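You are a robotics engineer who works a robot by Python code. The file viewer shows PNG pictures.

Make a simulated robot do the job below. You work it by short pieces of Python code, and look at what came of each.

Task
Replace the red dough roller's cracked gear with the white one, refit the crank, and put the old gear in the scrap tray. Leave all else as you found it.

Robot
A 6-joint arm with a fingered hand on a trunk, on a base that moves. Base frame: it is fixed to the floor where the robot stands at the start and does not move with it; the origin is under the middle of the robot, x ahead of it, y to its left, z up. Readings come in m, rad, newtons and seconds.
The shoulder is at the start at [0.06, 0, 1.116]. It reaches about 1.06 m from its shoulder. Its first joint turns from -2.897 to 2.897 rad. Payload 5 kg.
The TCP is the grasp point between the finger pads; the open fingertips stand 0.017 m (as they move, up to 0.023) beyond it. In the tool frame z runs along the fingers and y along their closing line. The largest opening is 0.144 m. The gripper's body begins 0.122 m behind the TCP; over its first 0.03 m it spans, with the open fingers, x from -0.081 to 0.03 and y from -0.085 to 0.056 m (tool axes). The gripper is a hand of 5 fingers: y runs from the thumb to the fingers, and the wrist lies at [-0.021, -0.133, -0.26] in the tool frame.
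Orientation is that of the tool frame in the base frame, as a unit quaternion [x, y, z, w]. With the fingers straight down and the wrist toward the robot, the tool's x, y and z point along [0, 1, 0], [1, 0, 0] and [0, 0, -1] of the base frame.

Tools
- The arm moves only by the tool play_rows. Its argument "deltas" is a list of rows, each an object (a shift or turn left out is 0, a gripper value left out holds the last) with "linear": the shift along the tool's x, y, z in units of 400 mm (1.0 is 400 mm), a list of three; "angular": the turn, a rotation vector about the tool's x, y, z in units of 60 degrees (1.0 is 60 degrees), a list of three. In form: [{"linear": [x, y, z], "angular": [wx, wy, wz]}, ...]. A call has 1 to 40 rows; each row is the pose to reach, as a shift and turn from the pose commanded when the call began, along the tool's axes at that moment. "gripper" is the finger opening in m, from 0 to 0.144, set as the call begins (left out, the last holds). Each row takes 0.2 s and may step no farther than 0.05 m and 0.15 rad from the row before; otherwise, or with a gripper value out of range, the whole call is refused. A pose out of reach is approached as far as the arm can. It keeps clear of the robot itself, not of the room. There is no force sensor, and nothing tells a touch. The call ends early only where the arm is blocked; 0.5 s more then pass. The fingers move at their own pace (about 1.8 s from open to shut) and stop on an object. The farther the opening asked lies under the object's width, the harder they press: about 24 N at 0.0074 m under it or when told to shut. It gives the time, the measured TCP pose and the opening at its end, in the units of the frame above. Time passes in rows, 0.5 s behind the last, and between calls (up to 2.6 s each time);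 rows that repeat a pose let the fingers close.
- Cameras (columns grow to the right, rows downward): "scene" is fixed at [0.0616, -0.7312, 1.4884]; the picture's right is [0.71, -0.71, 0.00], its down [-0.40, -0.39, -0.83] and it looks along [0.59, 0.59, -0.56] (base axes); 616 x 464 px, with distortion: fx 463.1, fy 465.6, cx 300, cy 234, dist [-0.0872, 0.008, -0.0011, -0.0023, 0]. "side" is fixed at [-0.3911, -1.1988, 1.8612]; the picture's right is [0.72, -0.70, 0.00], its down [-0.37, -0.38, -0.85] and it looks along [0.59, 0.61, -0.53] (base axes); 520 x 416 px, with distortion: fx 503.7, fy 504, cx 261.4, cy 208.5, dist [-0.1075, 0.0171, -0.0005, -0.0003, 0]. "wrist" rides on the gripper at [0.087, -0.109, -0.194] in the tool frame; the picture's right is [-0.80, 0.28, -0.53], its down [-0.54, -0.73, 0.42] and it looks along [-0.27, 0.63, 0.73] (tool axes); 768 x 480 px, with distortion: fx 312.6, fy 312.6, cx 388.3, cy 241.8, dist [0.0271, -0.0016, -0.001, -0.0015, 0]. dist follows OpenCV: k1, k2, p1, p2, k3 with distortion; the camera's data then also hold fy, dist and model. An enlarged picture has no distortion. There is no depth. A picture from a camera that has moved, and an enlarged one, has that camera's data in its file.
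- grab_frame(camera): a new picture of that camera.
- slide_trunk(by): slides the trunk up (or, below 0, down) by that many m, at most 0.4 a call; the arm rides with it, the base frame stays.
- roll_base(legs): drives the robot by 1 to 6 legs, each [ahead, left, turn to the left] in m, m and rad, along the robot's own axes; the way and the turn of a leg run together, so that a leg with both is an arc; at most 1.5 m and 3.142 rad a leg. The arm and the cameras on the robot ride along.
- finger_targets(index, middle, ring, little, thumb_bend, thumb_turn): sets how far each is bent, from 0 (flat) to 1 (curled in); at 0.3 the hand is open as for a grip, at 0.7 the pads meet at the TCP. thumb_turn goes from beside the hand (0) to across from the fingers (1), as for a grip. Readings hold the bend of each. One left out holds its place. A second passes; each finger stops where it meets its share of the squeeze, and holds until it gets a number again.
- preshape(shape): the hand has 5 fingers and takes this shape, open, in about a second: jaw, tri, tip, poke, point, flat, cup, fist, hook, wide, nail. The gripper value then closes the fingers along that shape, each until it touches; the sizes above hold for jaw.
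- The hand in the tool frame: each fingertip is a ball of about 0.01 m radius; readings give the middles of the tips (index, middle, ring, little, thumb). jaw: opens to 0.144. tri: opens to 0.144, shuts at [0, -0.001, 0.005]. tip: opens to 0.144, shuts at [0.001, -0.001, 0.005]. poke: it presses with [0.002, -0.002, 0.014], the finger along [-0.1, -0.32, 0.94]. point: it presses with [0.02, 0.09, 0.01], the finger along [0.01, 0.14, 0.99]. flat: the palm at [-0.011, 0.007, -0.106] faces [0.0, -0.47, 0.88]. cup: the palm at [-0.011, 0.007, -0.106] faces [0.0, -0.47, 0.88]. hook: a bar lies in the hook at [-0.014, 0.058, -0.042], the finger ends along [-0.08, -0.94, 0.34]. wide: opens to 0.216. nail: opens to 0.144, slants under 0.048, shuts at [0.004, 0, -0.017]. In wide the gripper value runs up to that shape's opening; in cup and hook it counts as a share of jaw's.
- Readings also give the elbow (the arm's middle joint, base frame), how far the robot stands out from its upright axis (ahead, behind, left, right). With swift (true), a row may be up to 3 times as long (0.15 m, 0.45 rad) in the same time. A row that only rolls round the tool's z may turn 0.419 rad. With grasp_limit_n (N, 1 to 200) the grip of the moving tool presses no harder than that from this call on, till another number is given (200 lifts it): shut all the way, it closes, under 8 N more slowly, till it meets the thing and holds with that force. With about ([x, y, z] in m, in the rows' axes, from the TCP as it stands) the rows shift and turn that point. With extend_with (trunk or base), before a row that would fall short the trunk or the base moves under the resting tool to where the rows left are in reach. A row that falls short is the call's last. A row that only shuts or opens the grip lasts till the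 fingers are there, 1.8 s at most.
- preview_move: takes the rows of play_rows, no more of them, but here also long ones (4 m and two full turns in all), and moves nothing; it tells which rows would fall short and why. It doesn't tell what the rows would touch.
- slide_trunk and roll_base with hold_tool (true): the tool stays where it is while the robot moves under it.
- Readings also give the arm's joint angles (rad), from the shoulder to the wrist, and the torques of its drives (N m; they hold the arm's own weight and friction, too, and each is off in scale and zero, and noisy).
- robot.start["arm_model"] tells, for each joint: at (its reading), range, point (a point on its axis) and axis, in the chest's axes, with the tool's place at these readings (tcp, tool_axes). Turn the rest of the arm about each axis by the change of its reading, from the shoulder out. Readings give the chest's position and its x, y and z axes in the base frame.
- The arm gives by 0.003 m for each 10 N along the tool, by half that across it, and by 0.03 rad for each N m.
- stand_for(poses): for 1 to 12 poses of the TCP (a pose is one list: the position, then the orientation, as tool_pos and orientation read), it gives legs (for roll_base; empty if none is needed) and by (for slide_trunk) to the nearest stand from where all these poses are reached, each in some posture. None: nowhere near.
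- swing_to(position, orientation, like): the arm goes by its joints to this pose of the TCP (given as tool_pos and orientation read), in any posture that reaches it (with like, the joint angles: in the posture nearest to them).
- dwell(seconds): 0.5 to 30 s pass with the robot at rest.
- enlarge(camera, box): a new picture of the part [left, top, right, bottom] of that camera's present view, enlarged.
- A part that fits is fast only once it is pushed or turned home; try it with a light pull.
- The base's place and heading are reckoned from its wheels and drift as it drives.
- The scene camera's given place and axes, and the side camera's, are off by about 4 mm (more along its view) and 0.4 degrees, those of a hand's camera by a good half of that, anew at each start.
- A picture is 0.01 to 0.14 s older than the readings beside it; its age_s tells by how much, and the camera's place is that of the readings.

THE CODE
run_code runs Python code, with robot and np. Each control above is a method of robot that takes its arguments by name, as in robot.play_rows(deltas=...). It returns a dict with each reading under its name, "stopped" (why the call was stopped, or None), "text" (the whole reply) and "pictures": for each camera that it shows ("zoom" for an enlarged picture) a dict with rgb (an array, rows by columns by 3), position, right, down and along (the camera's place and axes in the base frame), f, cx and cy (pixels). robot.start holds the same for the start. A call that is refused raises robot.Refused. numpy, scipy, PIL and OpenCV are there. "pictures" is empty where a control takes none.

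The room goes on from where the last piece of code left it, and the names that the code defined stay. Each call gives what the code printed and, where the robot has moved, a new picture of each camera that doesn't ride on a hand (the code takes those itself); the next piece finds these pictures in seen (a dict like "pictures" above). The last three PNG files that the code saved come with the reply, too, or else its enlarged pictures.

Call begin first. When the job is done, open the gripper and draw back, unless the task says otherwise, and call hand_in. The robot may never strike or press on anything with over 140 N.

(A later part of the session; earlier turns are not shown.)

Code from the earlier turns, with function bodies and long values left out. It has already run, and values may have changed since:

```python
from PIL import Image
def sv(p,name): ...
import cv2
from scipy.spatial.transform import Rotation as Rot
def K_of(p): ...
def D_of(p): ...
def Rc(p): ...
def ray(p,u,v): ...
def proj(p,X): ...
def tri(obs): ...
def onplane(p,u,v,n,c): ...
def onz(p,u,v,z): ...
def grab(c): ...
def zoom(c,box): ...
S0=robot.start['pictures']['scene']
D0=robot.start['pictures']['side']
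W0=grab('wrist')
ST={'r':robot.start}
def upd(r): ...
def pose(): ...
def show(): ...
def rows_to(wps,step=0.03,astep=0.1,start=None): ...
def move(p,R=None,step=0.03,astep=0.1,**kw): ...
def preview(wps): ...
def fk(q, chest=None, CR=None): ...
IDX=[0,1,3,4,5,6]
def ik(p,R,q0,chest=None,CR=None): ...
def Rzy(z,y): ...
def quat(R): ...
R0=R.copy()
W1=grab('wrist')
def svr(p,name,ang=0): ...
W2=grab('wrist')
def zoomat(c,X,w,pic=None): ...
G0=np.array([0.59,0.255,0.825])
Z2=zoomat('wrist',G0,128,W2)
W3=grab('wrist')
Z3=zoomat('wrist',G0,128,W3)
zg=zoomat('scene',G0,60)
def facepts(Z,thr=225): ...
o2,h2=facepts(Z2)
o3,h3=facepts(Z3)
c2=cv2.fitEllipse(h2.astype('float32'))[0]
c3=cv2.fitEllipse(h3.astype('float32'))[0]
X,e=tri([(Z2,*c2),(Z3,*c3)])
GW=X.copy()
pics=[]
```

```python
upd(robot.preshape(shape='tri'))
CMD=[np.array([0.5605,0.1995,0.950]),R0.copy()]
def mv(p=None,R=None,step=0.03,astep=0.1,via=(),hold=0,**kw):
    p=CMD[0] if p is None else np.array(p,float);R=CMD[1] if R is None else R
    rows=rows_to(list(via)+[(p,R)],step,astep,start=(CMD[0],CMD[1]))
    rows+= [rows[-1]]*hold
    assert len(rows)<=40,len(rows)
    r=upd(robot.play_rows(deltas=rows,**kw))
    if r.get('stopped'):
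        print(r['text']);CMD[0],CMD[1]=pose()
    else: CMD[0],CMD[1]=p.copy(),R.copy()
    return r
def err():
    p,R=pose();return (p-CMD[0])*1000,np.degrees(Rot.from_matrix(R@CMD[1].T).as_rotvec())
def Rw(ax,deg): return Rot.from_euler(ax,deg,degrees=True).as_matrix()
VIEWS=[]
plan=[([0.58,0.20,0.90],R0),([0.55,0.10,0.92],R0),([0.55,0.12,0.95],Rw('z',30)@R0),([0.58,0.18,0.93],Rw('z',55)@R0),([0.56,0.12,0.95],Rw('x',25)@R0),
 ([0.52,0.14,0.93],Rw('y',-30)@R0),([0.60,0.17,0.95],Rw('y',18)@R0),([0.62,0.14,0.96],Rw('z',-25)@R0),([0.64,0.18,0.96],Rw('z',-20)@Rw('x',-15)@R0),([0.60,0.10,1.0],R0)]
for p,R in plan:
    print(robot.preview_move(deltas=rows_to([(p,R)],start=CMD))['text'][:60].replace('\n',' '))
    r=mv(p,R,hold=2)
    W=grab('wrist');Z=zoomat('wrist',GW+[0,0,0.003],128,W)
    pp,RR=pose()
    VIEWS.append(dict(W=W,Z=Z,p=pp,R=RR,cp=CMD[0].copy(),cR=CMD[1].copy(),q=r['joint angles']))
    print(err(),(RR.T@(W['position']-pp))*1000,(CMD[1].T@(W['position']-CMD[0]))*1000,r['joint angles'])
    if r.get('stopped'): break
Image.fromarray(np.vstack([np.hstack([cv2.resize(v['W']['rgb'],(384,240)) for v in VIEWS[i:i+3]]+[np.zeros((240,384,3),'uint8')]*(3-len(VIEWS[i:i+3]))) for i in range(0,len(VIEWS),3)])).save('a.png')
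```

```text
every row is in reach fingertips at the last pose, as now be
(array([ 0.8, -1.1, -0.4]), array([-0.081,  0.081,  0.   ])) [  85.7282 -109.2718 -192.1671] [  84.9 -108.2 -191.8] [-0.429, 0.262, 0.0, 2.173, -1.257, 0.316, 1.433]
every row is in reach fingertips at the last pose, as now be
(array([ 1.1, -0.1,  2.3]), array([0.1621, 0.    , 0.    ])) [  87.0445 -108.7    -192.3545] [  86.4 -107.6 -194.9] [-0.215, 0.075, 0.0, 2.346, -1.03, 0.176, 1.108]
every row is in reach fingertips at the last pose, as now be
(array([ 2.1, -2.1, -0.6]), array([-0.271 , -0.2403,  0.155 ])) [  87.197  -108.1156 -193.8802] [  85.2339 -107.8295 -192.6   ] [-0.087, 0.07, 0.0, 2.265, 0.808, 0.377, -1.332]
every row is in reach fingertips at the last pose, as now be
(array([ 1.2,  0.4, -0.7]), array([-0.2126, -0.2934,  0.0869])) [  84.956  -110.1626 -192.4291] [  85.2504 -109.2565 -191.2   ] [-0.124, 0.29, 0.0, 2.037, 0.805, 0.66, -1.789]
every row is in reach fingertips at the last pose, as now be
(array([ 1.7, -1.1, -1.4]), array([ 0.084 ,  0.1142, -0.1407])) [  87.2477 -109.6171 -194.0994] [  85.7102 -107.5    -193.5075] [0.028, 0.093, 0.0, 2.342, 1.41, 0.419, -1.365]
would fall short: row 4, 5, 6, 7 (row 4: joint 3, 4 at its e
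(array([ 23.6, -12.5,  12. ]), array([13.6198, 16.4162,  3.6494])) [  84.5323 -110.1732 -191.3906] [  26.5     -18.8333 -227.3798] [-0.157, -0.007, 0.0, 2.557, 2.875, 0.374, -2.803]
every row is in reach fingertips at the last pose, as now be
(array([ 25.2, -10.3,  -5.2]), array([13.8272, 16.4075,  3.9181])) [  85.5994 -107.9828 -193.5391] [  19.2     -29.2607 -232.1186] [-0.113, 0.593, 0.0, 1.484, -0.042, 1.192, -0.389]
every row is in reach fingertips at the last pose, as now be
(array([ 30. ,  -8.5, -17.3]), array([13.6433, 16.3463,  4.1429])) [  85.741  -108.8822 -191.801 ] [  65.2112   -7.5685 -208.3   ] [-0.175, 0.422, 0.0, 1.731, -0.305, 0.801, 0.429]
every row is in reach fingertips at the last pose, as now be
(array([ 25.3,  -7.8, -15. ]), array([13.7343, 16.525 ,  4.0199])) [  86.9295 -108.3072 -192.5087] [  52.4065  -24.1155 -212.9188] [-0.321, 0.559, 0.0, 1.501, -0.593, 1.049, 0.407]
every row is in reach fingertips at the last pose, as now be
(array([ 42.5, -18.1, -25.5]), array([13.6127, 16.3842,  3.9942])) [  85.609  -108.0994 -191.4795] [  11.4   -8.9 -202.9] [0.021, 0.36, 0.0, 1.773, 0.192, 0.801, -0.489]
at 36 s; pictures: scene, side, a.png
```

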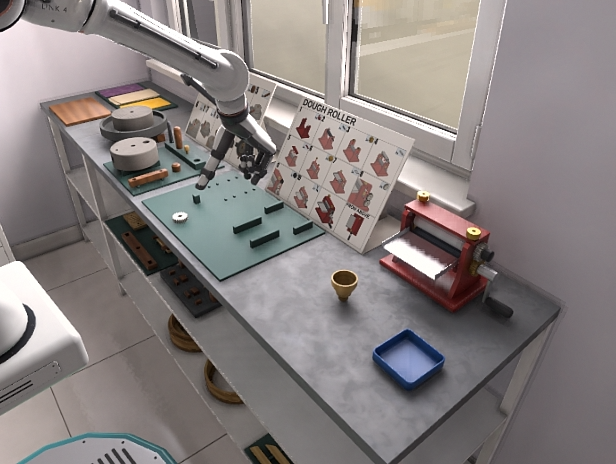

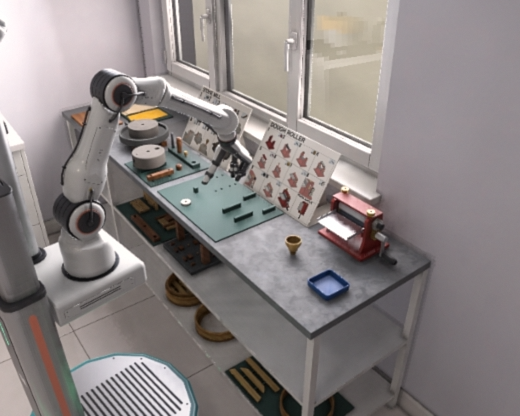

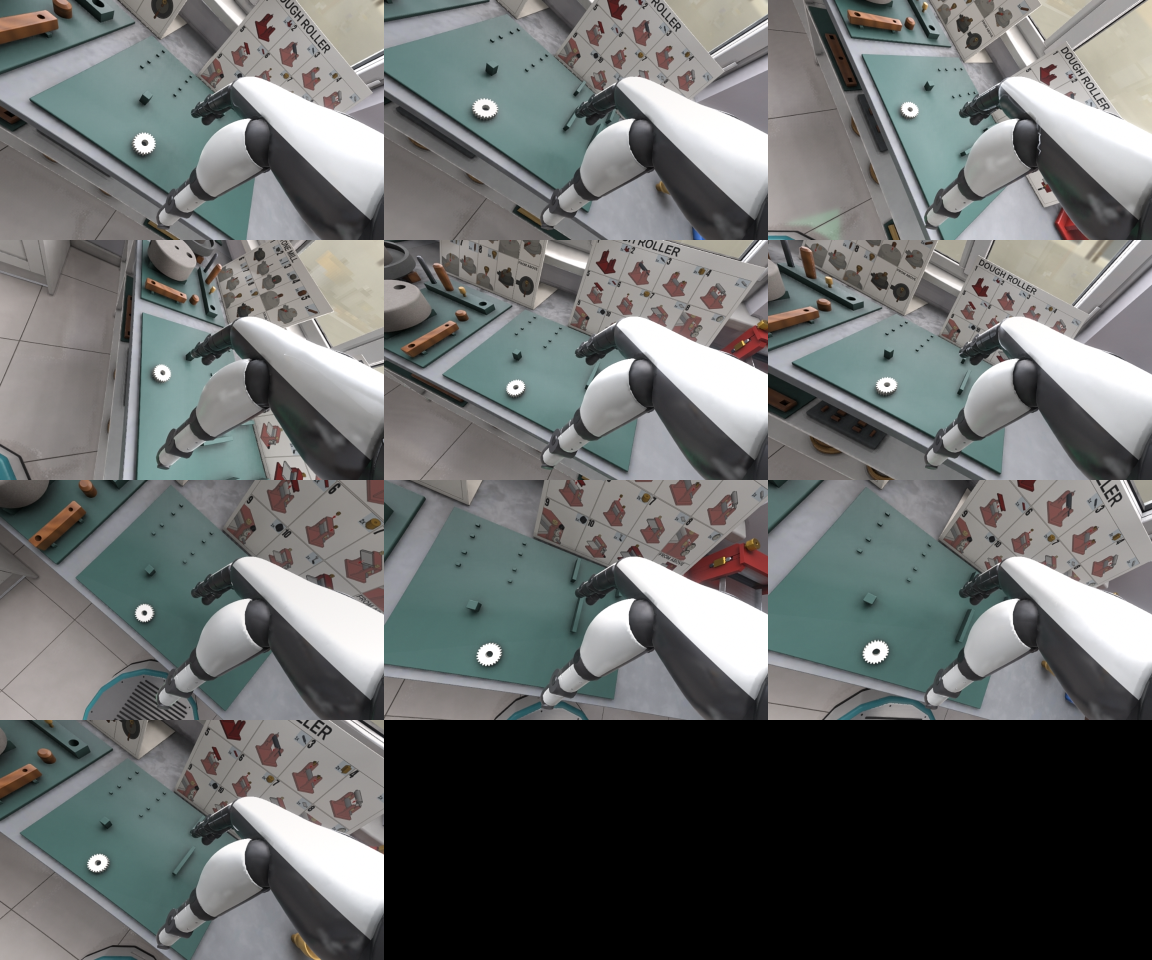

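```python
def sync(): CMD[0],CMD[1]=pose()
sync()
def mv(p=None,R=None,step=0.03,astep=0.1,via=(),hold=0,check=True,**kw):
    p=CMD[0] if p is None else np.array(p,float);R=CMD[1] if R is None else R
    rows=rows_to(list(via)+[(p,R)],step,astep,start=(CMD[0],CMD[1]))
    rows+= [rows[-1]]*hold
    assert len(rows)<=40,len(rows)
    if check:
        t=robot.preview_move(deltas=rows)['text']
        if not t.startswith('every row is in reach'): raise RuntimeError(t)
    r=upd(robot.play_rows(deltas=rows,**kw))
    CMD[0],CMD[1]=p.copy(),R.copy()
    e,a=err()
    if r.get('stopped') or np.linalg.norm(e)>9 or np.linalg.norm(a)>3:
        print(r['text']);sync();raise RuntimeError('off target %s %s'%(e,a))
    return r
# hand mask
hm=np.zeros((480,768),'uint8')
cv2.fillPoly(hm,[np.array([[370,215],[480,135],[560,165],[768,250],[768,480],[290,480],[300,400]],'int32')],255)
sift=cv2.SIFT_create(4000,contrastThreshold=0.02)
PICS=[W0,W1,W2,W3]+[v['W'] for v in VIEWS]
feat=[]
for W in PICS:
    g=cv2.cvtColor(W['rgb'],cv2.COLOR_RGB2GRAY)
    k,d=sift.detectAndCompute(g,255-hm);feat.append((np.array([x.pt for x in k])-0.25,d))
bf=cv2.BFMatcher()
par={}
def find(a):
    while par.setdefault(a,a)!=a: a=par[a]
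    return a
for i in range(len(PICS)):
    for j in range(i+1,len(PICS)):
        for m,n in bf.knnMatch(feat[i][1],feat[j][1],k=2):
            if m.distance<0.7*n.distance:
                X,e=tri([(PICS[i],*feat[i][0][m.queryIdx]),(PICS[j],*feat[j][0][m.trainIdx])])
                if e.max()<0.003 and 0.4<X[0]<1.2 and 0.75<X[2]<1.2: par[find((i,m.queryIdx))]=find((j,m.trainIdx))
tr={}
for a in list(par): tr.setdefault(find(a),[]).append(a)
tracks=[]
for t in tr.values():
    if len(t)>=4 and len({a[0] for a in t})==len(t):
        X,e=tri([(PICS[i],*feat[i][0][k]) for i,k in t])
        if e.max()<0.005: tracks.append((X,[(i,feat[i][0][k]) for i,k in t]))
print(len(tracks),np.bincount([i for X,o in tracks for i,_ in o]))
ZS=[None,None,Z2,Z3]+[v['Z'] for v in VIEWS]
gobs=[]
for i,Z in enumerate(ZS):
    if Z is None: continue
    try:
        o,h=facepts(Z,205);c=cv2.fitEllipse(h.astype('float32'))[0];co=cv2.fitEllipse(cv2.convexHull(o.astype('float32')))[0];gobs.append((i,c));print(i,np.round(c,1),np.round(co,1))
    except Exception as ex: print(i,ex)
print(tri([(ZS[i],*c) for i,c in gobs]))
```

```text
403 [ 75 128 214 206 223 251 124  22 271 204  95 128 170 212]
2 [383.4 226.8] [379.6 228.3]
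3 [358.6 213.4] [355.3 215.7]
4 [391.5 249.2] [386.8 252.4]
5 [383.9 249.2] [378.4 251.4]
6 [383.  249.9] [380.1 251.2]
7 [373.1 259.3] [370.5 261.2]
8 [383.6 241.8] [382.2 244.5]
9 [386.5 245.7] [383.1 249. ]
10 [384.2 251.3] [383.9 251.4]
11 [387.6 230.6] [385.2 231.8]
12 [387.9 234.8] [383.3 235.3]
13 [380.  241.4] [379.8 243.7]
(array([0.5963, 0.2588, 0.8163]), array([0.0004, 0.001 , 0.001 , 0.0006, 0.0007, 0.0022, 0.0007, 0.0003, 0.0014, 0.0014, 0.0005, 0.0012]))
at 36 s; pictures: none, as the robot has not moved
```

```python
from scipy.sparse import lil_matrix
def normpt(p,uv): return cv2.undistortPoints(np.array([[uv]],float),K_of(p),D_of(p))[0,0]
def BA(PICS,obs,X0,fixmount=None,sp=0.0007,sr=0.0015):
    # obs: (view,point,xn,yn,sigma)
    obs=np.array(obs);vi=obs[:,0].astype(int);pi=obs[:,1].astype(int);n=len(PICS);m=len(X0)
    P=np.array([p['position'] for p in PICS]);RR=np.array([Rc(p) for p in PICS])
    def cams(x):
        d=x[6:6+6*n].reshape(n,6)
        Rn=RR@Rot.from_rotvec(x[3:6]).as_matrix()
        Pn=P+RR@x[:3]
        Rd=Rot.from_rotvec(d[:,3:]).as_matrix()
        return Pn+d[:,:3],Rd@Rn,d
    def f(x):
        Pn,Rn,d=cams(x);X=x[6+6*n:].reshape(m,3)
        Xc=np.einsum('nij,ni->nj',Rn[vi],X[pi]-Pn[vi])
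        e=(Xc[:,:2]/Xc[:,2:]-obs[:,2:4])/obs[:,4:5]
        mp=(x[:6]-fixmount)/1e-5 if fixmount is not None else np.r_[x[:3]/0.003,x[3:6]/0.005]
        return np.r_[e.ravel(),(d[:,:3]/sp).ravel(),(d[:,3:]/sr).ravel(),mp]
    x0=np.r_[np.zeros(6) if fixmount is None else fixmount,np.zeros(6*n),np.ravel(X0)]
    J=lil_matrix((2*len(obs)+6*n+6,len(x0)),dtype=int)
    for k in range(len(obs)):
        for rr in(2*k,2*k+1):
            J[rr,:6]=1;J[rr,6+6*vi[k]:12+6*vi[k]]=1;J[rr,6+6*n+3*pi[k]:9+6*n+3*pi[k]]=1
    J[2*len(obs):,:6+6*n]=1
    from scipy.optimize._numdiff import approx_derivative,group_columns
    grp=group_columns(J);x=x0.copy();no=2*len(obs)
    for it in range(12):
        r=f(x);Jm=approx_derivative(f,x,sparsity=(J,grp),abs_step=1e-7)
        w=np.ones(len(r));w[:no]=1/(1+(r[:no]/2)**2)if it>2 else 1
        Jw=Jm.multiply(w[:,None]).tocsr();H=(Jw.T@Jm).toarray()
        x=x-np.linalg.solve(H+1e-6*np.eye(len(x)),Jw.T@r)
    r=f(x);C=np.linalg.inv(H)
    Pn,Rn,d=cams(x)
    return dict(mount=x[:6],P=Pn,R=Rn,d=d,X=x[6+6*n:].reshape(m,3),res=r[:no].reshape(-1,2),sd=np.sqrt(np.diag(C)))
obs=[];X0=[]
for k,(X,o) in enumerate(tracks):
    X0.append(X)
    for i,uv in o: obs.append((i,k,*normpt(PICS[i],uv),0.4/312))
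X0.append(GW)
for i,c in gobs: obs.append((i,len(X0)-1,*normpt(ZS[i],c),0.15/312))
B=BA(PICS,obs,X0)
print('mount',B['mount']*1000,'sd',B['sd'][:6]*1000);print(B['d']*1000);print(np.median(np.abs(B['res'])),B['X'][-1],B['sd'][-3:],B['res'][-12:])
```

```text
mount [ 2.8285  0.7356  0.4685  0.5244  0.4895 -1.9065] sd [0.7162 0.7095 0.9134 1.355  1.1046 1.1691]
[[ 0.442   0.4107 -0.4598  0.3768  0.2509  0.084 ]
 [-0.8772 -0.4942  0.7028  1.5046  0.5759  0.3703]
 [-0.0272 -0.0122  0.7526 -0.9023 -0.572  -1.1391]
 [ 0.6495 -0.5756  0.2703 -1.2947  0.3001 -0.7598]
 [ 0.0143  0.5487  0.1703  0.8001  0.3124 -0.5411]
 [-0.3274 -0.1326 -0.0708  0.8919 -0.5217 -0.0076]
 [-0.2662 -0.2616 -1.0986 -0.2358  1.0822  1.2969]
 [-0.1554 -0.1313  0.3213  0.6992  0.6855 -1.4104]
 [ 0.6216  0.1028 -0.5642  0.5547  0.0354 -0.4739]
 [ 0.1767  0.2205  0.1286 -0.7083 -0.4457  0.4021]
 [ 0.5935  0.3326 -0.2859  0.2362 -0.4502  1.3975]
 [-0.742  -0.0864 -0.3375  1.1707 -0.6589  0.617 ]
 [-0.1368  0.2565 -0.1164 -1.2831  0.2578 -0.0519]
 [ 0.0345 -0.178   0.5874 -1.808  -0.737   0.5098]]
0.2671871698414638 [0.597  0.2556 0.8177] [0.0006 0.0007 0.0008] [[-0.3274 -0.443 ]
 [-0.0056 -0.3559]
 [-0.1279  0.3679]
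 [ 0.1717  0.3426]
 [-1.068   0.4805]
 [-0.7726  0.2102]
 [ 0.6149 -0.9566]
 [-0.1755 -1.2833]
 [-0.7536 -0.0154]
 [ 1.6234 -0.1677]
 [ 0.4051 -0.5173]
 [-1.0073  0.1904]]
at 36 s; pictures: none, as the robot has not moved
```

```python
MOUNT=B['mount'].copy()
def setcam(p,P,R):
    q=dict(p);q['position']=np.array(P);q['right'],q['down'],q['along']=R[:,0],R[:,1],R[:,2];return q
def corr(p):
    R=Rc(p);return setcam(p,np.array(p['position'])+R@MOUNT[:3],R@Rot.from_rotvec(MOUNT[3:]).as_matrix())
PC=[setcam(p,B['P'][i],B['R'][i]) for i,p in enumerate(PICS)]
ZC=[None if z is None else setcam(z,B['P'][i],B['R'][i]) for i,z in enumerate(ZS)]
GW=B['X'][-1].copy()
def circ(c,ax,r,n=72):
    ax=np.array(ax,float);ax/=np.linalg.norm(ax);a=np.cross(ax,[0.3,0.5,0.81]);a/=np.linalg.norm(a);b=np.cross(ax,a);t=np.linspace(0,2*np.pi,n)
    return np.array(c)+r*(np.outer(np.cos(t),a)+np.outer(np.sin(t),b))
def draw(p,curves,scale=1):
    im=np.ascontiguousarray(p['rgb']).copy()
    if scale!=1: im=cv2.resize(im,None,fx=scale,fy=scale,interpolation=cv2.INTER_CUBIC)
    cols=[(255,0,0),(0,255,0),(0,128,255),(255,255,0),(255,0,255),(0,255,255)]
    for k,c in enumerate(curves):
        uv=(proj(p,c)+0.5)*scale-0.5
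        if len(uv)==1: cv2.drawMarker(im,tuple(int(round(a)) for a in uv[0]),cols[k%6],cv2.MARKER_CROSS,10,1)
        else: cv2.polylines(im,[np.round(uv*16).astype('int32')],False,cols[k%6],1,cv2.LINE_AA,4)
    return im
def save(im,n): Image.fromarray(im).save(n)
ims=[]
for i in(2,5,9,4):
    o,h=facepts(ZC[i],205);P=np.array([onz(ZC[i],u,v,GW[2]) for u,v in o]);Hh=np.array([onz(ZC[i],u,v,GW[2]) for u,v in h]);c=Hh.mean(0)
    rr=np.linalg.norm(P-c,axis=1);print(c,np.percentile(rr,[3,97]),np.linalg.norm(Hh-c,axis=1).mean())
    ims.append(draw(ZC[i],[circ(c,[0,0,1],0.0203),circ(c-[0,0,0.012],[0,0,1],0.0203),circ(c-[0,0,0.012],[0,0,1],0.0065)])[:,134:634])
save(np.vstack([np.hstack(ims[:2]),np.hstack(ims[2:])]),'a.png')
print('mat corner',tri([(PC[0],167,231),(PC[1],152,330),(PC[3],457,465)]))
print('sheet corner',tri([(PC[0],346,174),(PC[1],367,223)]))
```

```text
[0.597  0.2556 0.8177] [0.0176 0.0204] 0.006455838637516517
[0.5971 0.2557 0.8177] [0.0176 0.0204] 0.006412145264334825
[0.5969 0.2555 0.8177] [0.0176 0.0204] 0.006445452629017736
[0.5971 0.2556 0.8177] [0.0176 0.0204] 0.0064241840392891564
mat corner (array([ 0.5176, -0.0247,  0.8031]), array([0.0008, 0.0008, 0.0007]))
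sheet corner (array([ 0.8298, -0.1926,  0.8011]), array([0.0006, 0.0006]))
at 36 s; pictures: a.png
```

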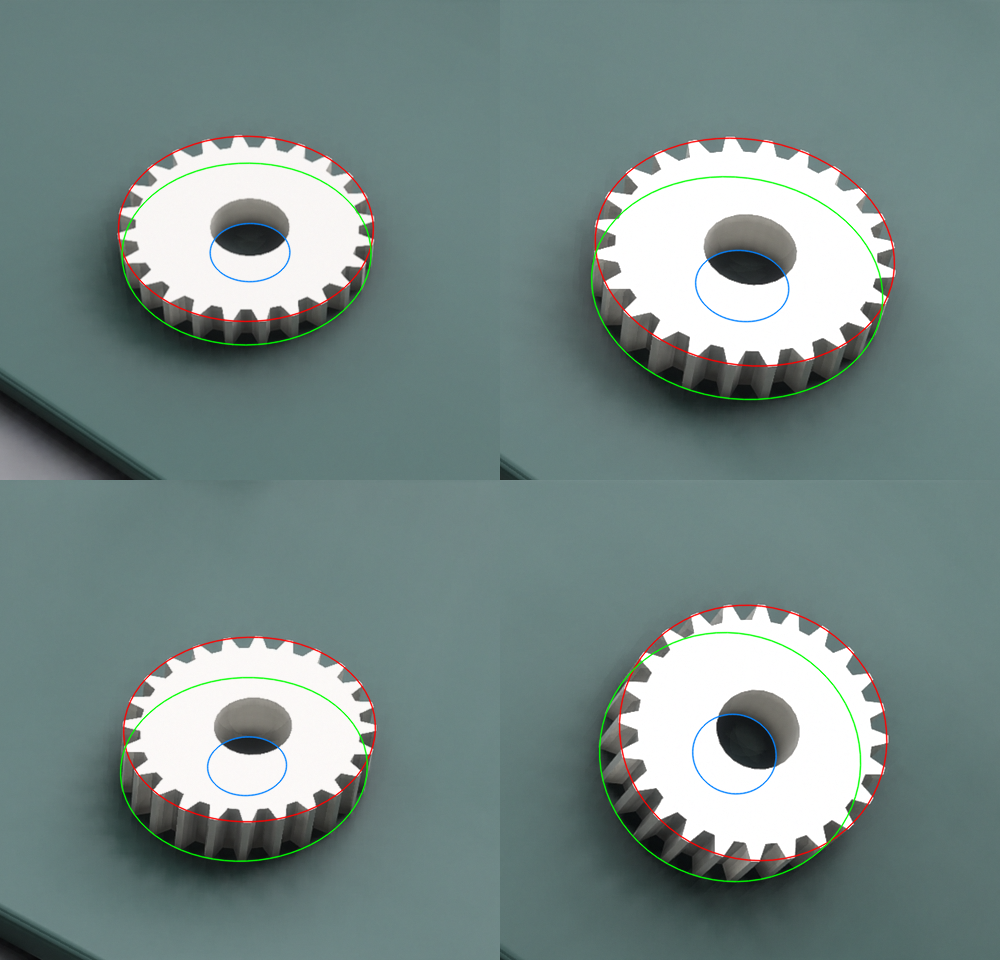

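```python
print(CMD[0]);
mv([GW[0],GW[1],0.92],R0,gripper=0.06,hold=2);print(err(),ST['r']['joint angles'])
E=[err()]
mv([GW[0],GW[1],0.88],R0,hold=2);E.append(err())
mv([GW[0],GW[1],0.85],R0,hold=2);E.append(err());print(E,ST['r']['fingertips'],ST['r']['joint angles'])
def tips():
    p,R=pose();return np.array(ST['r']['fingertips'])@R.T+p
def ballcurves(pic,T,r=0.01): return [circ(t,t-pic['position'],r) for t in T]
def gearcurves(c,ax,th=0.012): 
    ax=np.array(ax,float);return [circ(c,ax,0.0204),circ(c,ax,0.0065),circ(np.array(c)-th*ax,ax,0.0204)]
zw=corr(zoomat('wrist',GW+[0,0,0.02],220));save(draw(zw,gearcurves(GW,[0,0,1])+ballcurves(zw,tips()[[0,1,4]])),'a.png')
zs=zoomat('scene',GW+[0,0,0.03],80);sv(zs,'b.png')
```

```text
[0.6425 0.0819 0.9745]
(array([ 1.0071,  1.3599, -1.    ]), array([0.081 , 0.081 , 0.1621])) [-0.525, 0.314, 0.0, 2.033, -1.087, 0.429, 1.271]
[(array([ 1.0071,  1.3599, -1.    ]), array([0.081 , 0.081 , 0.1621])), (array([-0.5929, -0.9401, -1.2   ]), array([0.081 , 0.081 , 0.1621])), (array([0.9071, 0.9599, 0.5   ]), array([0.081 , 0.081 , 0.1621]))] [[0.0119, 0.0403, 0.005], [-0.0124, 0.04, 0.0054], [-0.0362, -0.01, -0.0794], [-0.0506, -0.0109, -0.0875], [-0.0002, -0.0405, 0.0041]] [-0.525, 0.454, 0.0, 2.051, -1.478, 0.36, 1.719]
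at 41 s; pictures: scene, side, a.png, b.png
```

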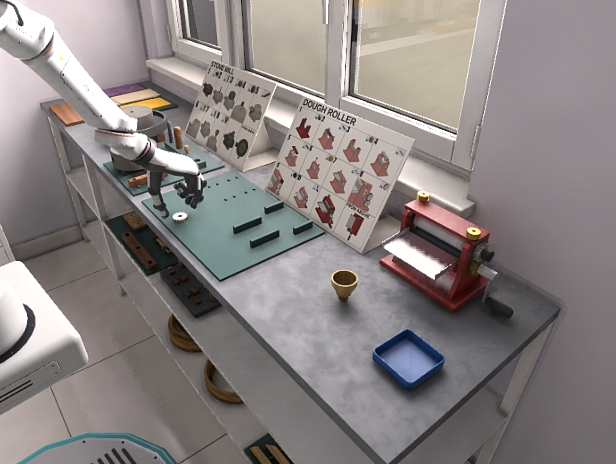

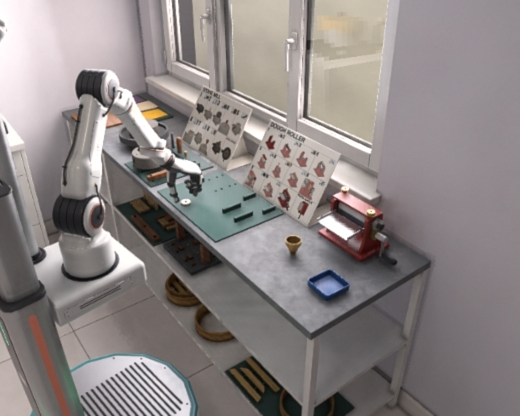

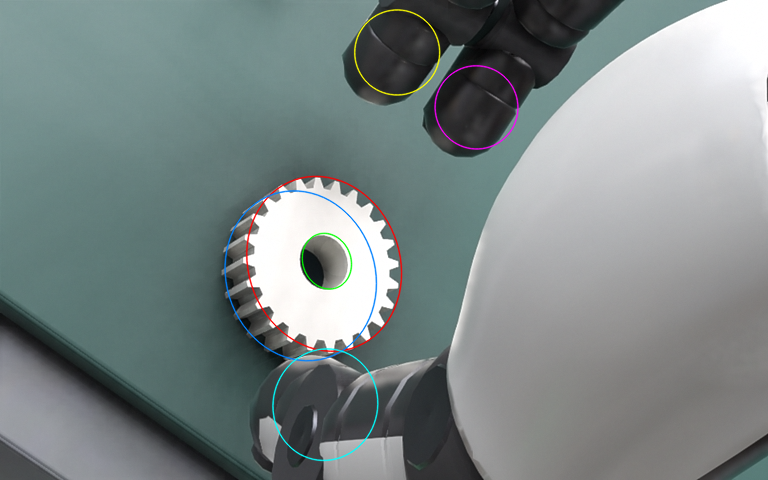

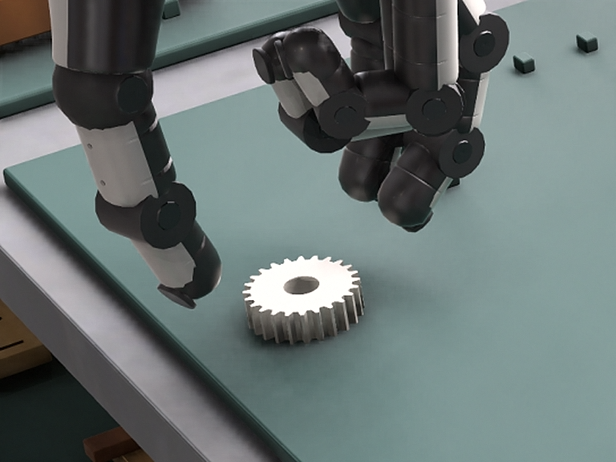

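```python
mv([GW[0],GW[1],0.835],R0,gripper=0.052,hold=2)
def rep():
    r=ST['r'];print(np.round(CMD[0],4),np.round(err()[0],1),'gap',r['finger_gap'],'tq',r['joint torques'],'tips',np.round(np.array(r['fingertips'])[[0,1,4]]*1000,1).tolist())
rep()
for z in(0.829,0.826,0.824,0.823,0.822,0.821):
    mv([GW[0],GW[1],z],check=False);rep()
zw=corr(zoomat('wrist',GW+[0,0,0.0],160));save(draw(zw,gearcurves(GW,[0,0,1])+ballcurves(zw,tips()[[0,1,4]])),'a.png')
zs=zoomat('scene',GW+[0,0,0.02],60);sv(zs,'b.png')
```

```text
[0.597  0.2556 0.835 ] [1.  1.  0.5] gap 0.0516 tq [-0.16, -24.55, 2.46, -12.65, -0.51, 0.6, 0.14] tips [[11.5, 35.4, 4.5], [-11.4, 34.8, 4.6], [-0.2, -35.8, 4.7]]
[0.597  0.2556 0.829 ] [1.3 0.2 0.1] gap 0.0516 tq [-0.11, -24.79, 2.49, -12.61, -0.55, 0.77, 0.13] tips [[11.5, 35.4, 4.5], [-11.8, 35.8, 5.0], [0.6, -37.3, 3.4]]
[0.597  0.2556 0.826 ] [-0.3  0.6  0.8] gap 0.0516 tq [-0.29, -24.84, 2.58, -12.49, -0.49, 0.78, 0.14] tips [[11.5, 35.4, 4.5], [-11.8, 35.8, 5.0], [0.6, -37.3, 3.4]]
[0.597  0.2556 0.824 ] [0.3 1.7 1.5] gap 0.0517 tq [0.08, -22.69, 2.21, -12.1, -0.32, 0.61, 0.11] tips [[11.5, 35.4, 4.5], [-11.8, 35.8, 5.0], [0.6, -37.3, 3.4]]
[0.597  0.2556 0.823 ] [-0.6  0.7  2.3] gap 0.0521 tq [0.26, -21.66, 2.25, -10.65, -0.39, 0.68, -0.07] tips [[11.5, 35.4, 4.5], [-11.8, 35.8, 5.0], [1.0, -37.1, 4.1]]
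[0.597  0.2556 0.822 ] [0.  0.8 2.5] gap 0.0528 tq [-0.12, -19.88, 2.28, -9.49, -0.38, 0.54, -0.01] tips [[11.5, 35.4, 4.5], [-11.8, 35.8, 5.0], [-0.2, -37.6, 4.6]]
[0.597  0.2556 0.821 ] [ 0.2 -0.   4. ] gap 0.0515 tq [-0.4, -19.78, 2.29, -8.77, -0.42, 0.72, -0.1] tips [[12.2, 34.8, 5.6], [-11.8, 35.8, 5.0], [0.6, -38.8, 4.1]]
at 45 s; pictures: scene, side, a.png, b.png
```

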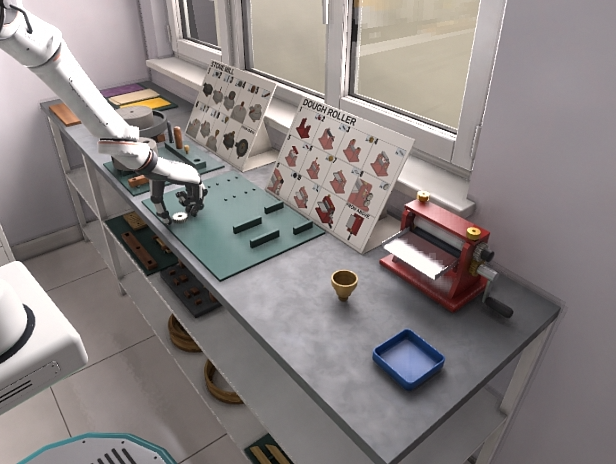

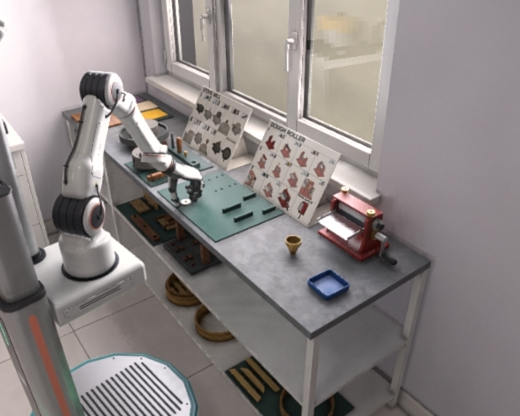

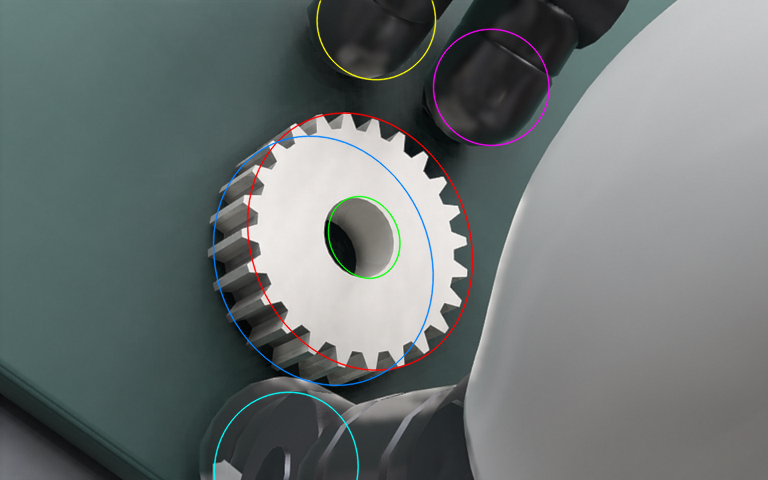

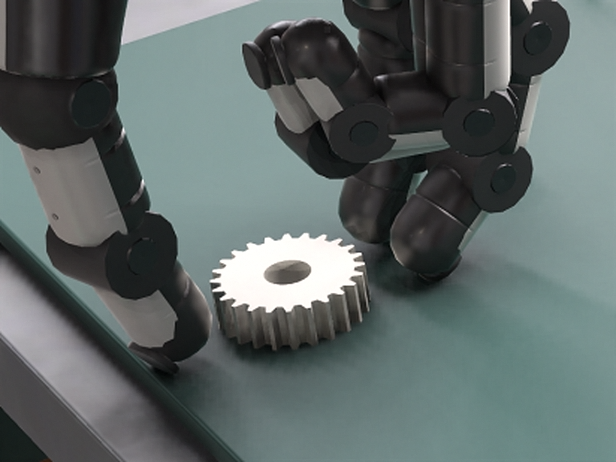

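```python
mv([GW[0],GW[1],0.8243],check=False);rep()
mv(check=False,gripper=0.0,grasp_limit_n=12,hold=5);rep()
za=corr(zoomat('wrist',GW,160));zs=zoomat('scene',GW+[0,0,0.02],60)
mv([GW[0],GW[1],0.845],step=0.005,check=False);rep()
zb=corr(zoomat('wrist',GW+[0,0,0.02],160));zs2=zoomat('scene',GW+[0,0,0.03],60)
save(np.vstack([draw(za,gearcurves(GW,[0,0,1])),draw(zb,gearcurves(GW+[0,0,0.0207],[0,0,1]))]),'a.png')
save(np.vstack([zs['rgb'],zs2['rgb']]),'b.png')
```

```text
[0.597  0.2556 0.8243] [ 0.6 -0.2  1.1] gap 0.0521 tq [-0.5, -23.16, 2.15, -11.02, -0.41, 0.78, -0.05] tips [[12.5, 35.8, 5.8], [-11.8, 35.8, 5.0], [-0.2, -37.0, 3.6]]
[0.597  0.2556 0.8243] [-1.   0.6  2.2] gap 0.0269 tq [0.51, -22.24, 2.56, -11.95, -0.52, 0.96, 0.11] tips [[12.9, 20.2, 6.3], [-11.3, 22.2, 5.2], [-0.6, -30.3, 5.5]]
[0.597  0.2556 0.845 ] [-0.2 -1.1  0.5] gap 0.026 tq [-0.24, -23.68, 2.54, -12.83, -0.41, 0.5, 0.08] tips [[12.9, 20.2, 6.3], [-13.3, 21.7, 4.6], [0.2, -28.9, 4.1]]
at 49 s; pictures: scene, side, a.png, b.png
```

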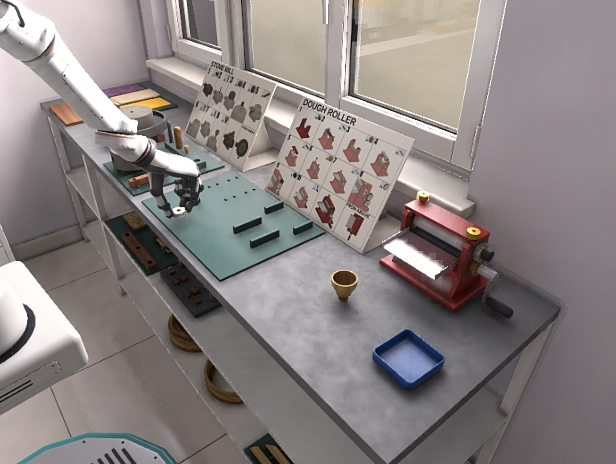

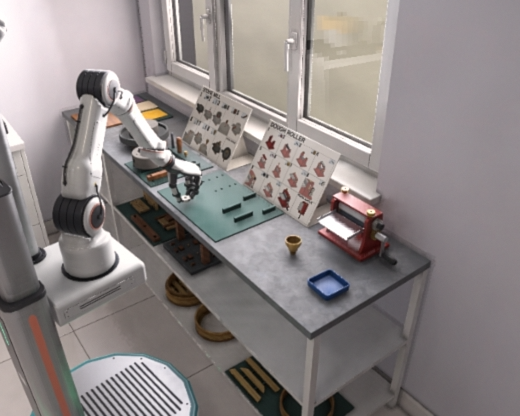

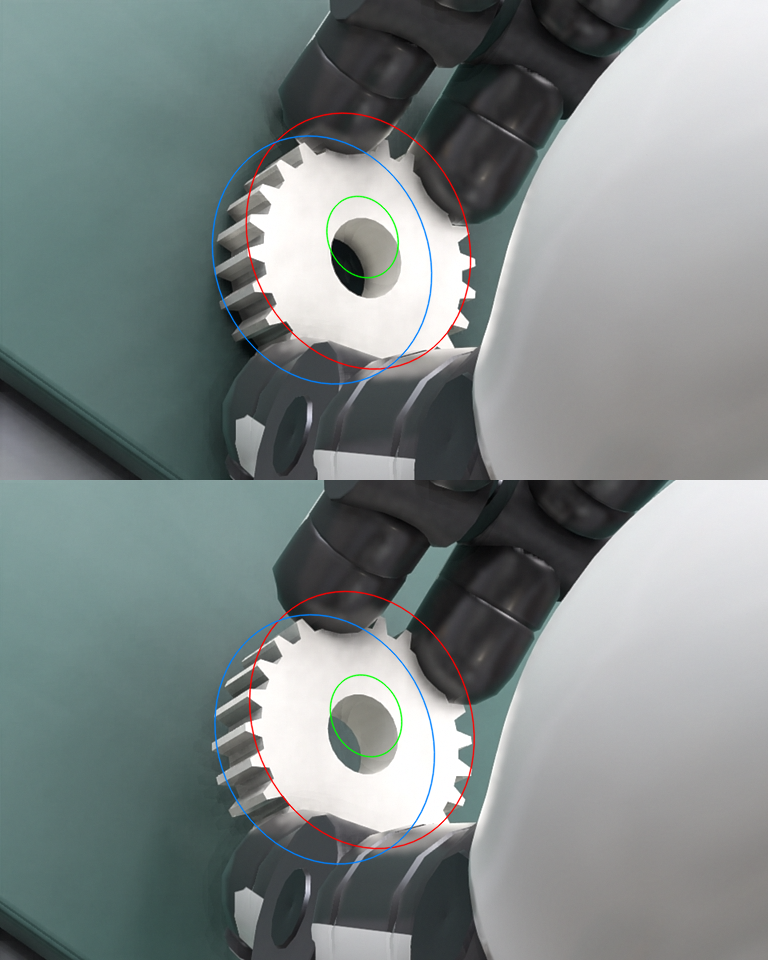

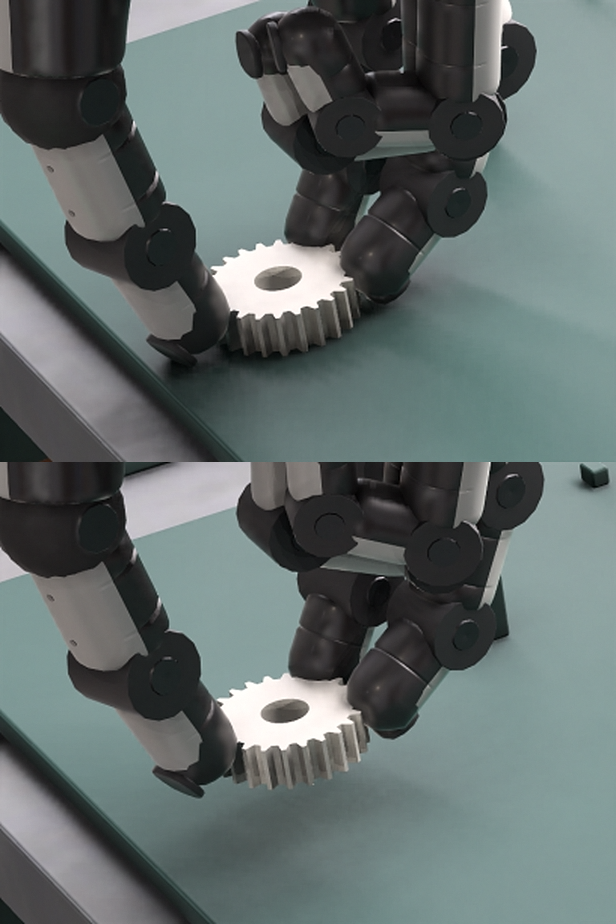

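```python
mv([GW[0],GW[1],0.95],step=0.02);rep()
# refine scene camera from known points
zg=zoom('scene',[100,160,340,340])
pts3=[GW,[0.5176,-0.0247,0.8031],[0.8298,-0.1926,0.8011]];
for X,uv in zip(pts3,[(180,216),(219,279),(361,253)]): print(proj(S0,X),uv)
for n,(u,v) in dict(tcorner_far=(565,306),tfront=(388,463),tfrontl=(141,205),tback=(480,255),base_near=(452,313),base_left=(379,264),tray=(408,363),cupbase=(343,298)).items():
    print(n,onz(S0,u,v,0.80))
print(onz(D0,311,335,0.80))
A=np.array([0.13,0.9915,0]);A/=np.linalg.norm(A);N=np.array([A[1],-A[0],0]);UP=np.array([0,0,1.])
Rg=Rzy(A,N)
keys={'gear':([0.885,-0.46,0.888],Rg),'gearout':([0.875,-0.54,0.888],Rg),'hubtop':([0.88,-0.49,0.888],Rzy(-UP,N)),'tray':([0.63,-0.46,0.83],Rzy(-UP,N)),'park':([0.54,-0.35,0.82],Rzy(-UP,N))}
rng=np.random.default_rng(0)
def allik(p,R,chest,CR,n=14):
    out=[]
    for k in range(n):
        q0=np.array([0,0.3,0,1.8,0,0,0.])+rng.uniform(-1,1,7)*[0.8,0.3,0,0.3,2.7,2.5,2.8]
        q,e=ik(np.array(p),R,q0,chest,CR)
        if e<1e-3 and not any(np.abs(q-o).max()<0.05 for o in out): out.append(q)
    return out
for bx,by,h,cz in[(0.05,-0.55,0,1.0),(0.15,-0.9,0.5,1.0),(0.3,-1.0,0.7,1.0),(0.15,-0.9,0.5,1.116)]:
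    print('stand',bx,by,h,cz)
    for k,(p,R) in keys.items():
        print(' ',k,[np.round(q[IDX],2).tolist() for q in allik(p,R,np.array([bx,by,cz]),Rot.from_euler('z',h).as_matrix(),8)])
```

```text
[0.597  0.2556 0.95  ] [ 0.8 -0.3 -0.4] gap 0.026 tq [0.17, -21.69, 2.4, -15.98, -0.62, -0.85, 0.07] tips [[12.9, 20.2, 6.3], [-13.3, 21.7, 4.6], [0.2, -28.9, 4.1]]
[[182.755  218.1779]] (180, 216)
[[222.1842 282.2464]] (219, 279)
[[364.2013 256.1409]] (361, 253)
tcorner_far [ 1.0016 -0.6304  0.8   ]
tfront [ 0.4325 -0.5569  0.8   ]
tfrontl [0.5641 0.4334 0.8   ]
tback [ 1.0423 -0.3994  0.8   ]
base_near [ 0.8037 -0.4547  0.8   ]
base_left [ 0.8313 -0.2375  0.8   ]
tray [ 0.6223 -0.4639  0.8   ]
cupbase [ 0.6757 -0.2549  0.8   ]
[ 0.421 -0.565  0.8  ]
stand 0.05 -0.55 0 1.0
  gear [[0.24, 1.04, 1.37, 1.57, 1.45, -1.33]]
  gearout [[0.37, 1.07, 1.3, 1.42, 1.54, -1.3], [0.37, 1.07, 1.3, -0.82, -1.54, 2.75]]
  hubtop [[-0.09, 0.64, 1.31, -0.41, 0.67, 0.21]]
  tray [[-0.22, 0.1, 2.24, -0.94, 0.32, 1.04]]
  park [[-0.59, 0.02, 2.37, -1.21, 0.54, 1.5], [-0.59, 0.02, 2.37, 2.2, -0.54, -1.37]]
stand 0.15 -0.9 0.5 1.0
  gear [[0.18, 0.88, 1.72, 2.24, 1.28, -1.66], [0.18, 0.88, 1.72, -0.19, -1.28, 2.2]]
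  gearout [[0.32, 0.83, 1.82, -0.28, -1.39, 2.27], [0.32, 0.83, 1.82, 2.07, 1.39, -1.67]]
  hubtop [[-0.11, 0.71, 1.19, 2.81, -0.96, -1.84], [-0.11, 0.71, 1.19, -0.84, 0.96, 0.79]]
  tray [[-0.45, 0.35, 1.9, 2.5, -0.89, -1.21], [-0.45, 0.35, 1.9, -1.11, 0.89, 1.46]]
  park [[-0.7, 0.5, 1.71, -1.11, 1.1, 1.53], [-0.7, 0.5, 1.71, 2.63, -1.1, -1.02]]
stand 0.3 -1.0 0.7 1.0
  gear [[0.09, 0.74, 2.02, 0.21, -1.42, 2.05], [0.09, 0.74, 2.02, 2.54, 1.42, -1.91]]
  gearout [[0.24, 0.68, 2.17, 2.34, 1.55, -1.93], [0.24, 0.68, 2.18, 0.11, -1.55, 2.12]]
  hubtop [[-0.16, 0.57, 1.41, 2.73, -1.05, -1.49], [-0.16, 0.57, 1.41, -0.98, 1.05, 1.09]]
  tray [[-0.58, 0.39, 1.84, 2.64, -1.13, -0.93], [-0.58, 0.39, 1.84, -1.11, 1.13, 1.6]]
  park [[-0.77, 0.63, 1.49, -1.1, 1.37, 1.56], [-0.77, 0.63, 1.49, 2.81, -1.37, -0.81]]
stand 0.15 -0.9 0.5 1.116
  gear [[0.18, 1.15, 1.56, -0.11, -1.41, 2.18], [0.18, 1.15, 1.56, 2.22, 1.41, -1.77]]
  gearout [[0.32, 1.11, 1.67, 2.05, 1.52, -1.8], [0.32, 1.11, 1.67, -0.2, -1.52, 2.23]]
  hubtop [[-0.11, 0.84, 1.27, -0.92, 0.76, 1.04], [-0.11, 0.84, 1.27, 2.62, -0.76, -1.7]]
  tray [[-0.45, 0.57, 1.93, 2.21, -0.73, -0.94], [-0.45, 0.57, 1.93, -1.31, 0.73, 1.82]]
  park [[-0.7, 0.69, 1.73, 2.44, -0.93, -0.85], [-0.7, 0.69, 1.73, -1.2, 0.93, 1.8]]
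at 50 s; pictures: scene, side, 126_zoom.png
```

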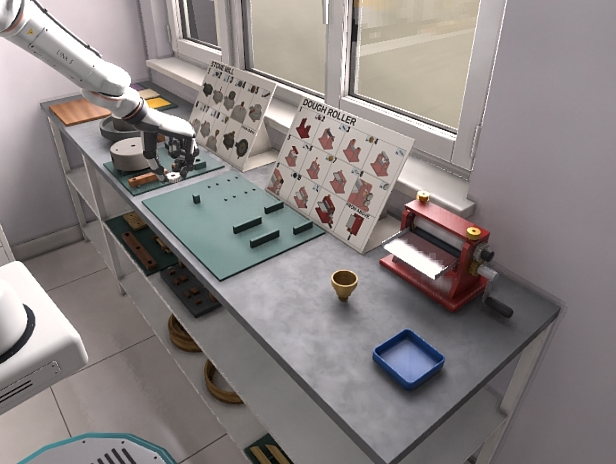

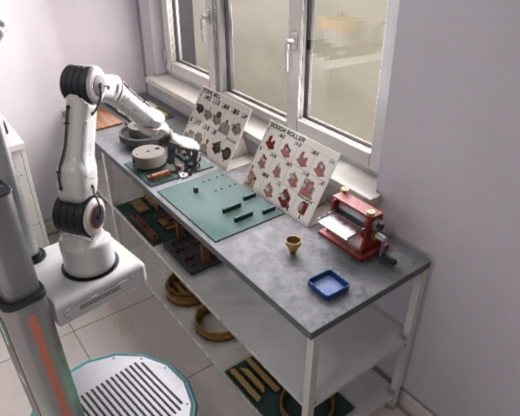

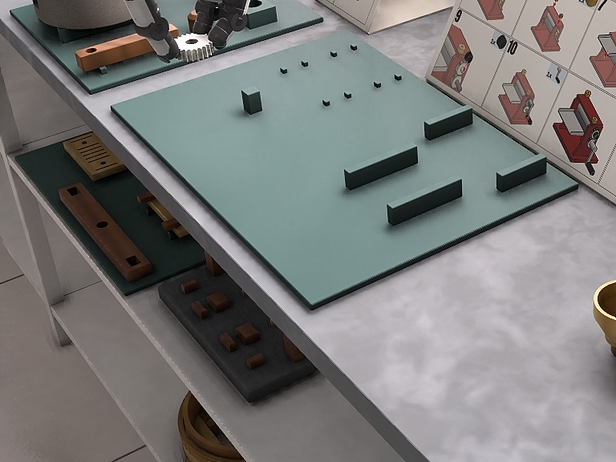

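```python
mv([0.56,-0.05,1.04],via=[([0.597,0.2556,1.04],R0)]);rep()
PK=np.array([0.525,-0.34])
mv([*PK,0.90],via=[([*PK,1.0],R0)]);rep()
W=corr(grab('wrist'));sv(W,'a.png')
mv([*PK,0.83],step=0.015);rep()
for z in(0.824,0.822,0.821,0.820,0.819):
    mv([*PK,z],check=False);rep()
sv(zoomat('scene',[*PK,0.82],80),'b.png')
```

```text
[ 0.56 -0.05  1.04] [ 0.6 -2.2 -0.9] gap 0.026 tq [-0.27, -15.42, 2.54, -17.39, 0.71, -1.6, 0.07] tips [[12.9, 20.2, 6.3], [-13.3, 21.7, 4.6], [0.2, -28.9, 4.1]]
[ 0.525 -0.34   0.9  ] [-0.5 -1.8  0.2] gap 0.0257 tq [-0.31, -24.12, 2.45, -14.2, 1.46, 0.69, 0.08] tips [[12.9, 20.2, 6.3], [-13.3, 21.7, 4.6], [0.2, -28.9, 4.1]]
[ 0.525 -0.34   0.83 ] [-1.8 -1.7  0.7] gap 0.0257 tq [-0.73, -25.4, 2.54, -12.41, 1.22, 1.2, 0.07] tips [[12.9, 20.2, 6.3], [-13.3, 21.7, 4.6], [0.2, -28.9, 4.1]]
[ 0.525 -0.34   0.824] [-0.6 -1.4 -1.3] gap 0.0257 tq [-0.08, -25.29, 2.4, -12.51, 1.13, 1.37, 0.12] tips [[12.9, 20.2, 6.3], [-13.3, 21.7, 4.6], [0.2, -28.9, 4.1]]
[ 0.525 -0.34   0.822] [-1.7 -1.4 -1.5] gap 0.0257 tq [-0.06, -25.4, 2.61, -12.35, 1.21, 1.3, 0.06] tips [[12.9, 20.2, 6.3], [-13.3, 21.7, 4.6], [0.2, -28.9, 4.1]]
[ 0.525 -0.34   0.821] [-1.1 -0.1 -2.6] gap 0.0257 tq [-0.1, -25.16, 2.06, -12.17, 1.2, 1.26, 0.09] tips [[12.9, 20.2, 6.3], [-13.3, 21.7, 4.6], [0.2, -28.9, 4.1]]
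[ 0.525 -0.34   0.82 ] [-2.9 -0.2 -0.8] gap 0.0257 tq [0.17, -25.17, 2.51, -12.34, 1.24, 1.41, 0.08] tips [[12.9, 20.2, 6.3], [-13.3, 21.7, 4.6], [0.2, -28.9, 4.1]]
[ 0.525 -0.34   0.819] [-1.9 -1.3  0.5] gap 0.0257 tq [-0.31, -25.06, 2.35, -12.67, 1.1, 1.41, 0.15] tips [[12.9, 20.2, 6.3], [-13.3, 21.7, 4.6], [0.2, -28.9, 4.1]]
at 62 s; pictures: scene, side, a.png, b.png
```

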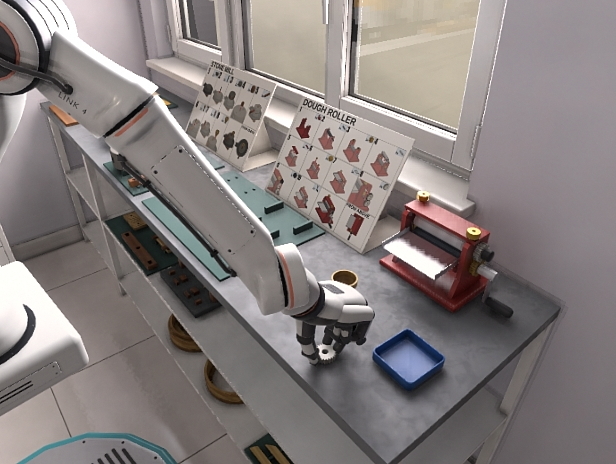

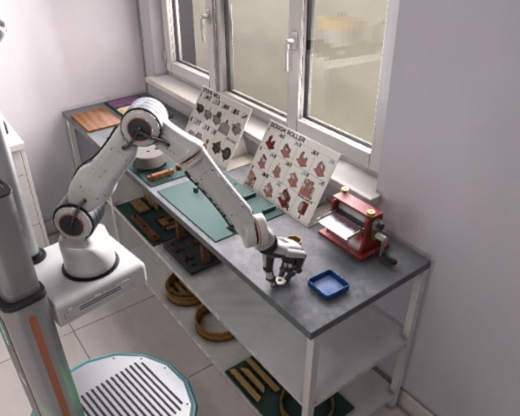

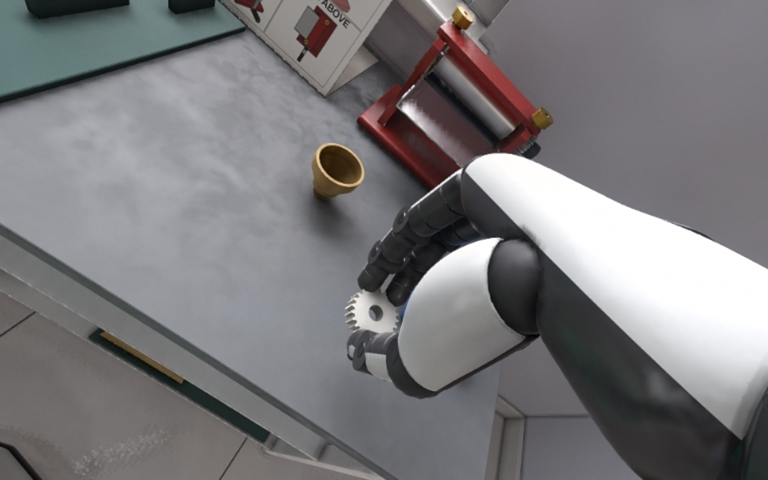

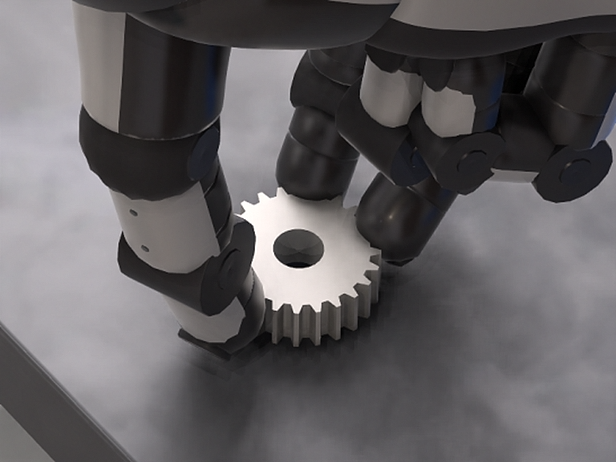

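```python
def tq(): return np.array(ST['r']['joint torques'])
def force(t0,at=None):
    q=np.array(ST['r']['joint angles']);p,R,_=fk(q);J=np.zeros((6,3))
    loc=np.zeros(3) if at is None else np.array(at)
    for k,i in enumerate(IDX):
        qq=q.copy();qq[i]+=1e-4;p2,R2,_=fk(qq);J[k]=((p2+R2@loc)-(p+R@loc))/1e-4
    w=1/np.array([0.25,0.2,0.15,0.07,0.07,0.05])
    return np.linalg.lstsq(J*w[:,None],-(tq()-t0)[IDX]*w,rcond=None)[0]   # force on the hand
t0=tq()
for z in np.arange(0.818,0.808,-0.001):
    mv([*PK,z],check=False);F=force(t0);print(round(z,4),F,err()[0])
    if F[2]>2.0: break
if F[2]>2.0:
    ZT_TCP=z
    mv([*PK,z+0.0005],check=False,gripper=0.055,hold=3);rep()
    mv([*PK,0.92],step=0.02);rep()
    W=corr(grab('wrist'));sv(W,'a.png')
```

```text
0.818 [0.4977 0.2898 0.113 ] [-1.4 -0.8 -1.1]
0.817 [-0.3641  0.3753  3.0346] [-1.4 -0.8 -0.2]
[ 0.525  -0.34    0.8175] [-1.3 -0.7 -1. ] gap 0.0558 tq [-0.19, -24.74, 2.44, -11.51, 1.05, 1.3, 0.06] tips [[13.4, 38.2, 5.8], [-12.0, 37.3, 5.7], [0.6, -39.1, 3.6]]
[ 0.525 -0.34   0.92 ] [ 0.  -1.2  0.4] gap 0.0548 tq [-0.24, -23.05, 2.29, -14.84, 1.37, 0.75, 0.13] tips [[13.1, 36.8, 6.0], [-12.0, 37.6, 6.0], [0.6, -39.1, 3.6]]
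at 67 s; pictures: scene, side, a.png
```

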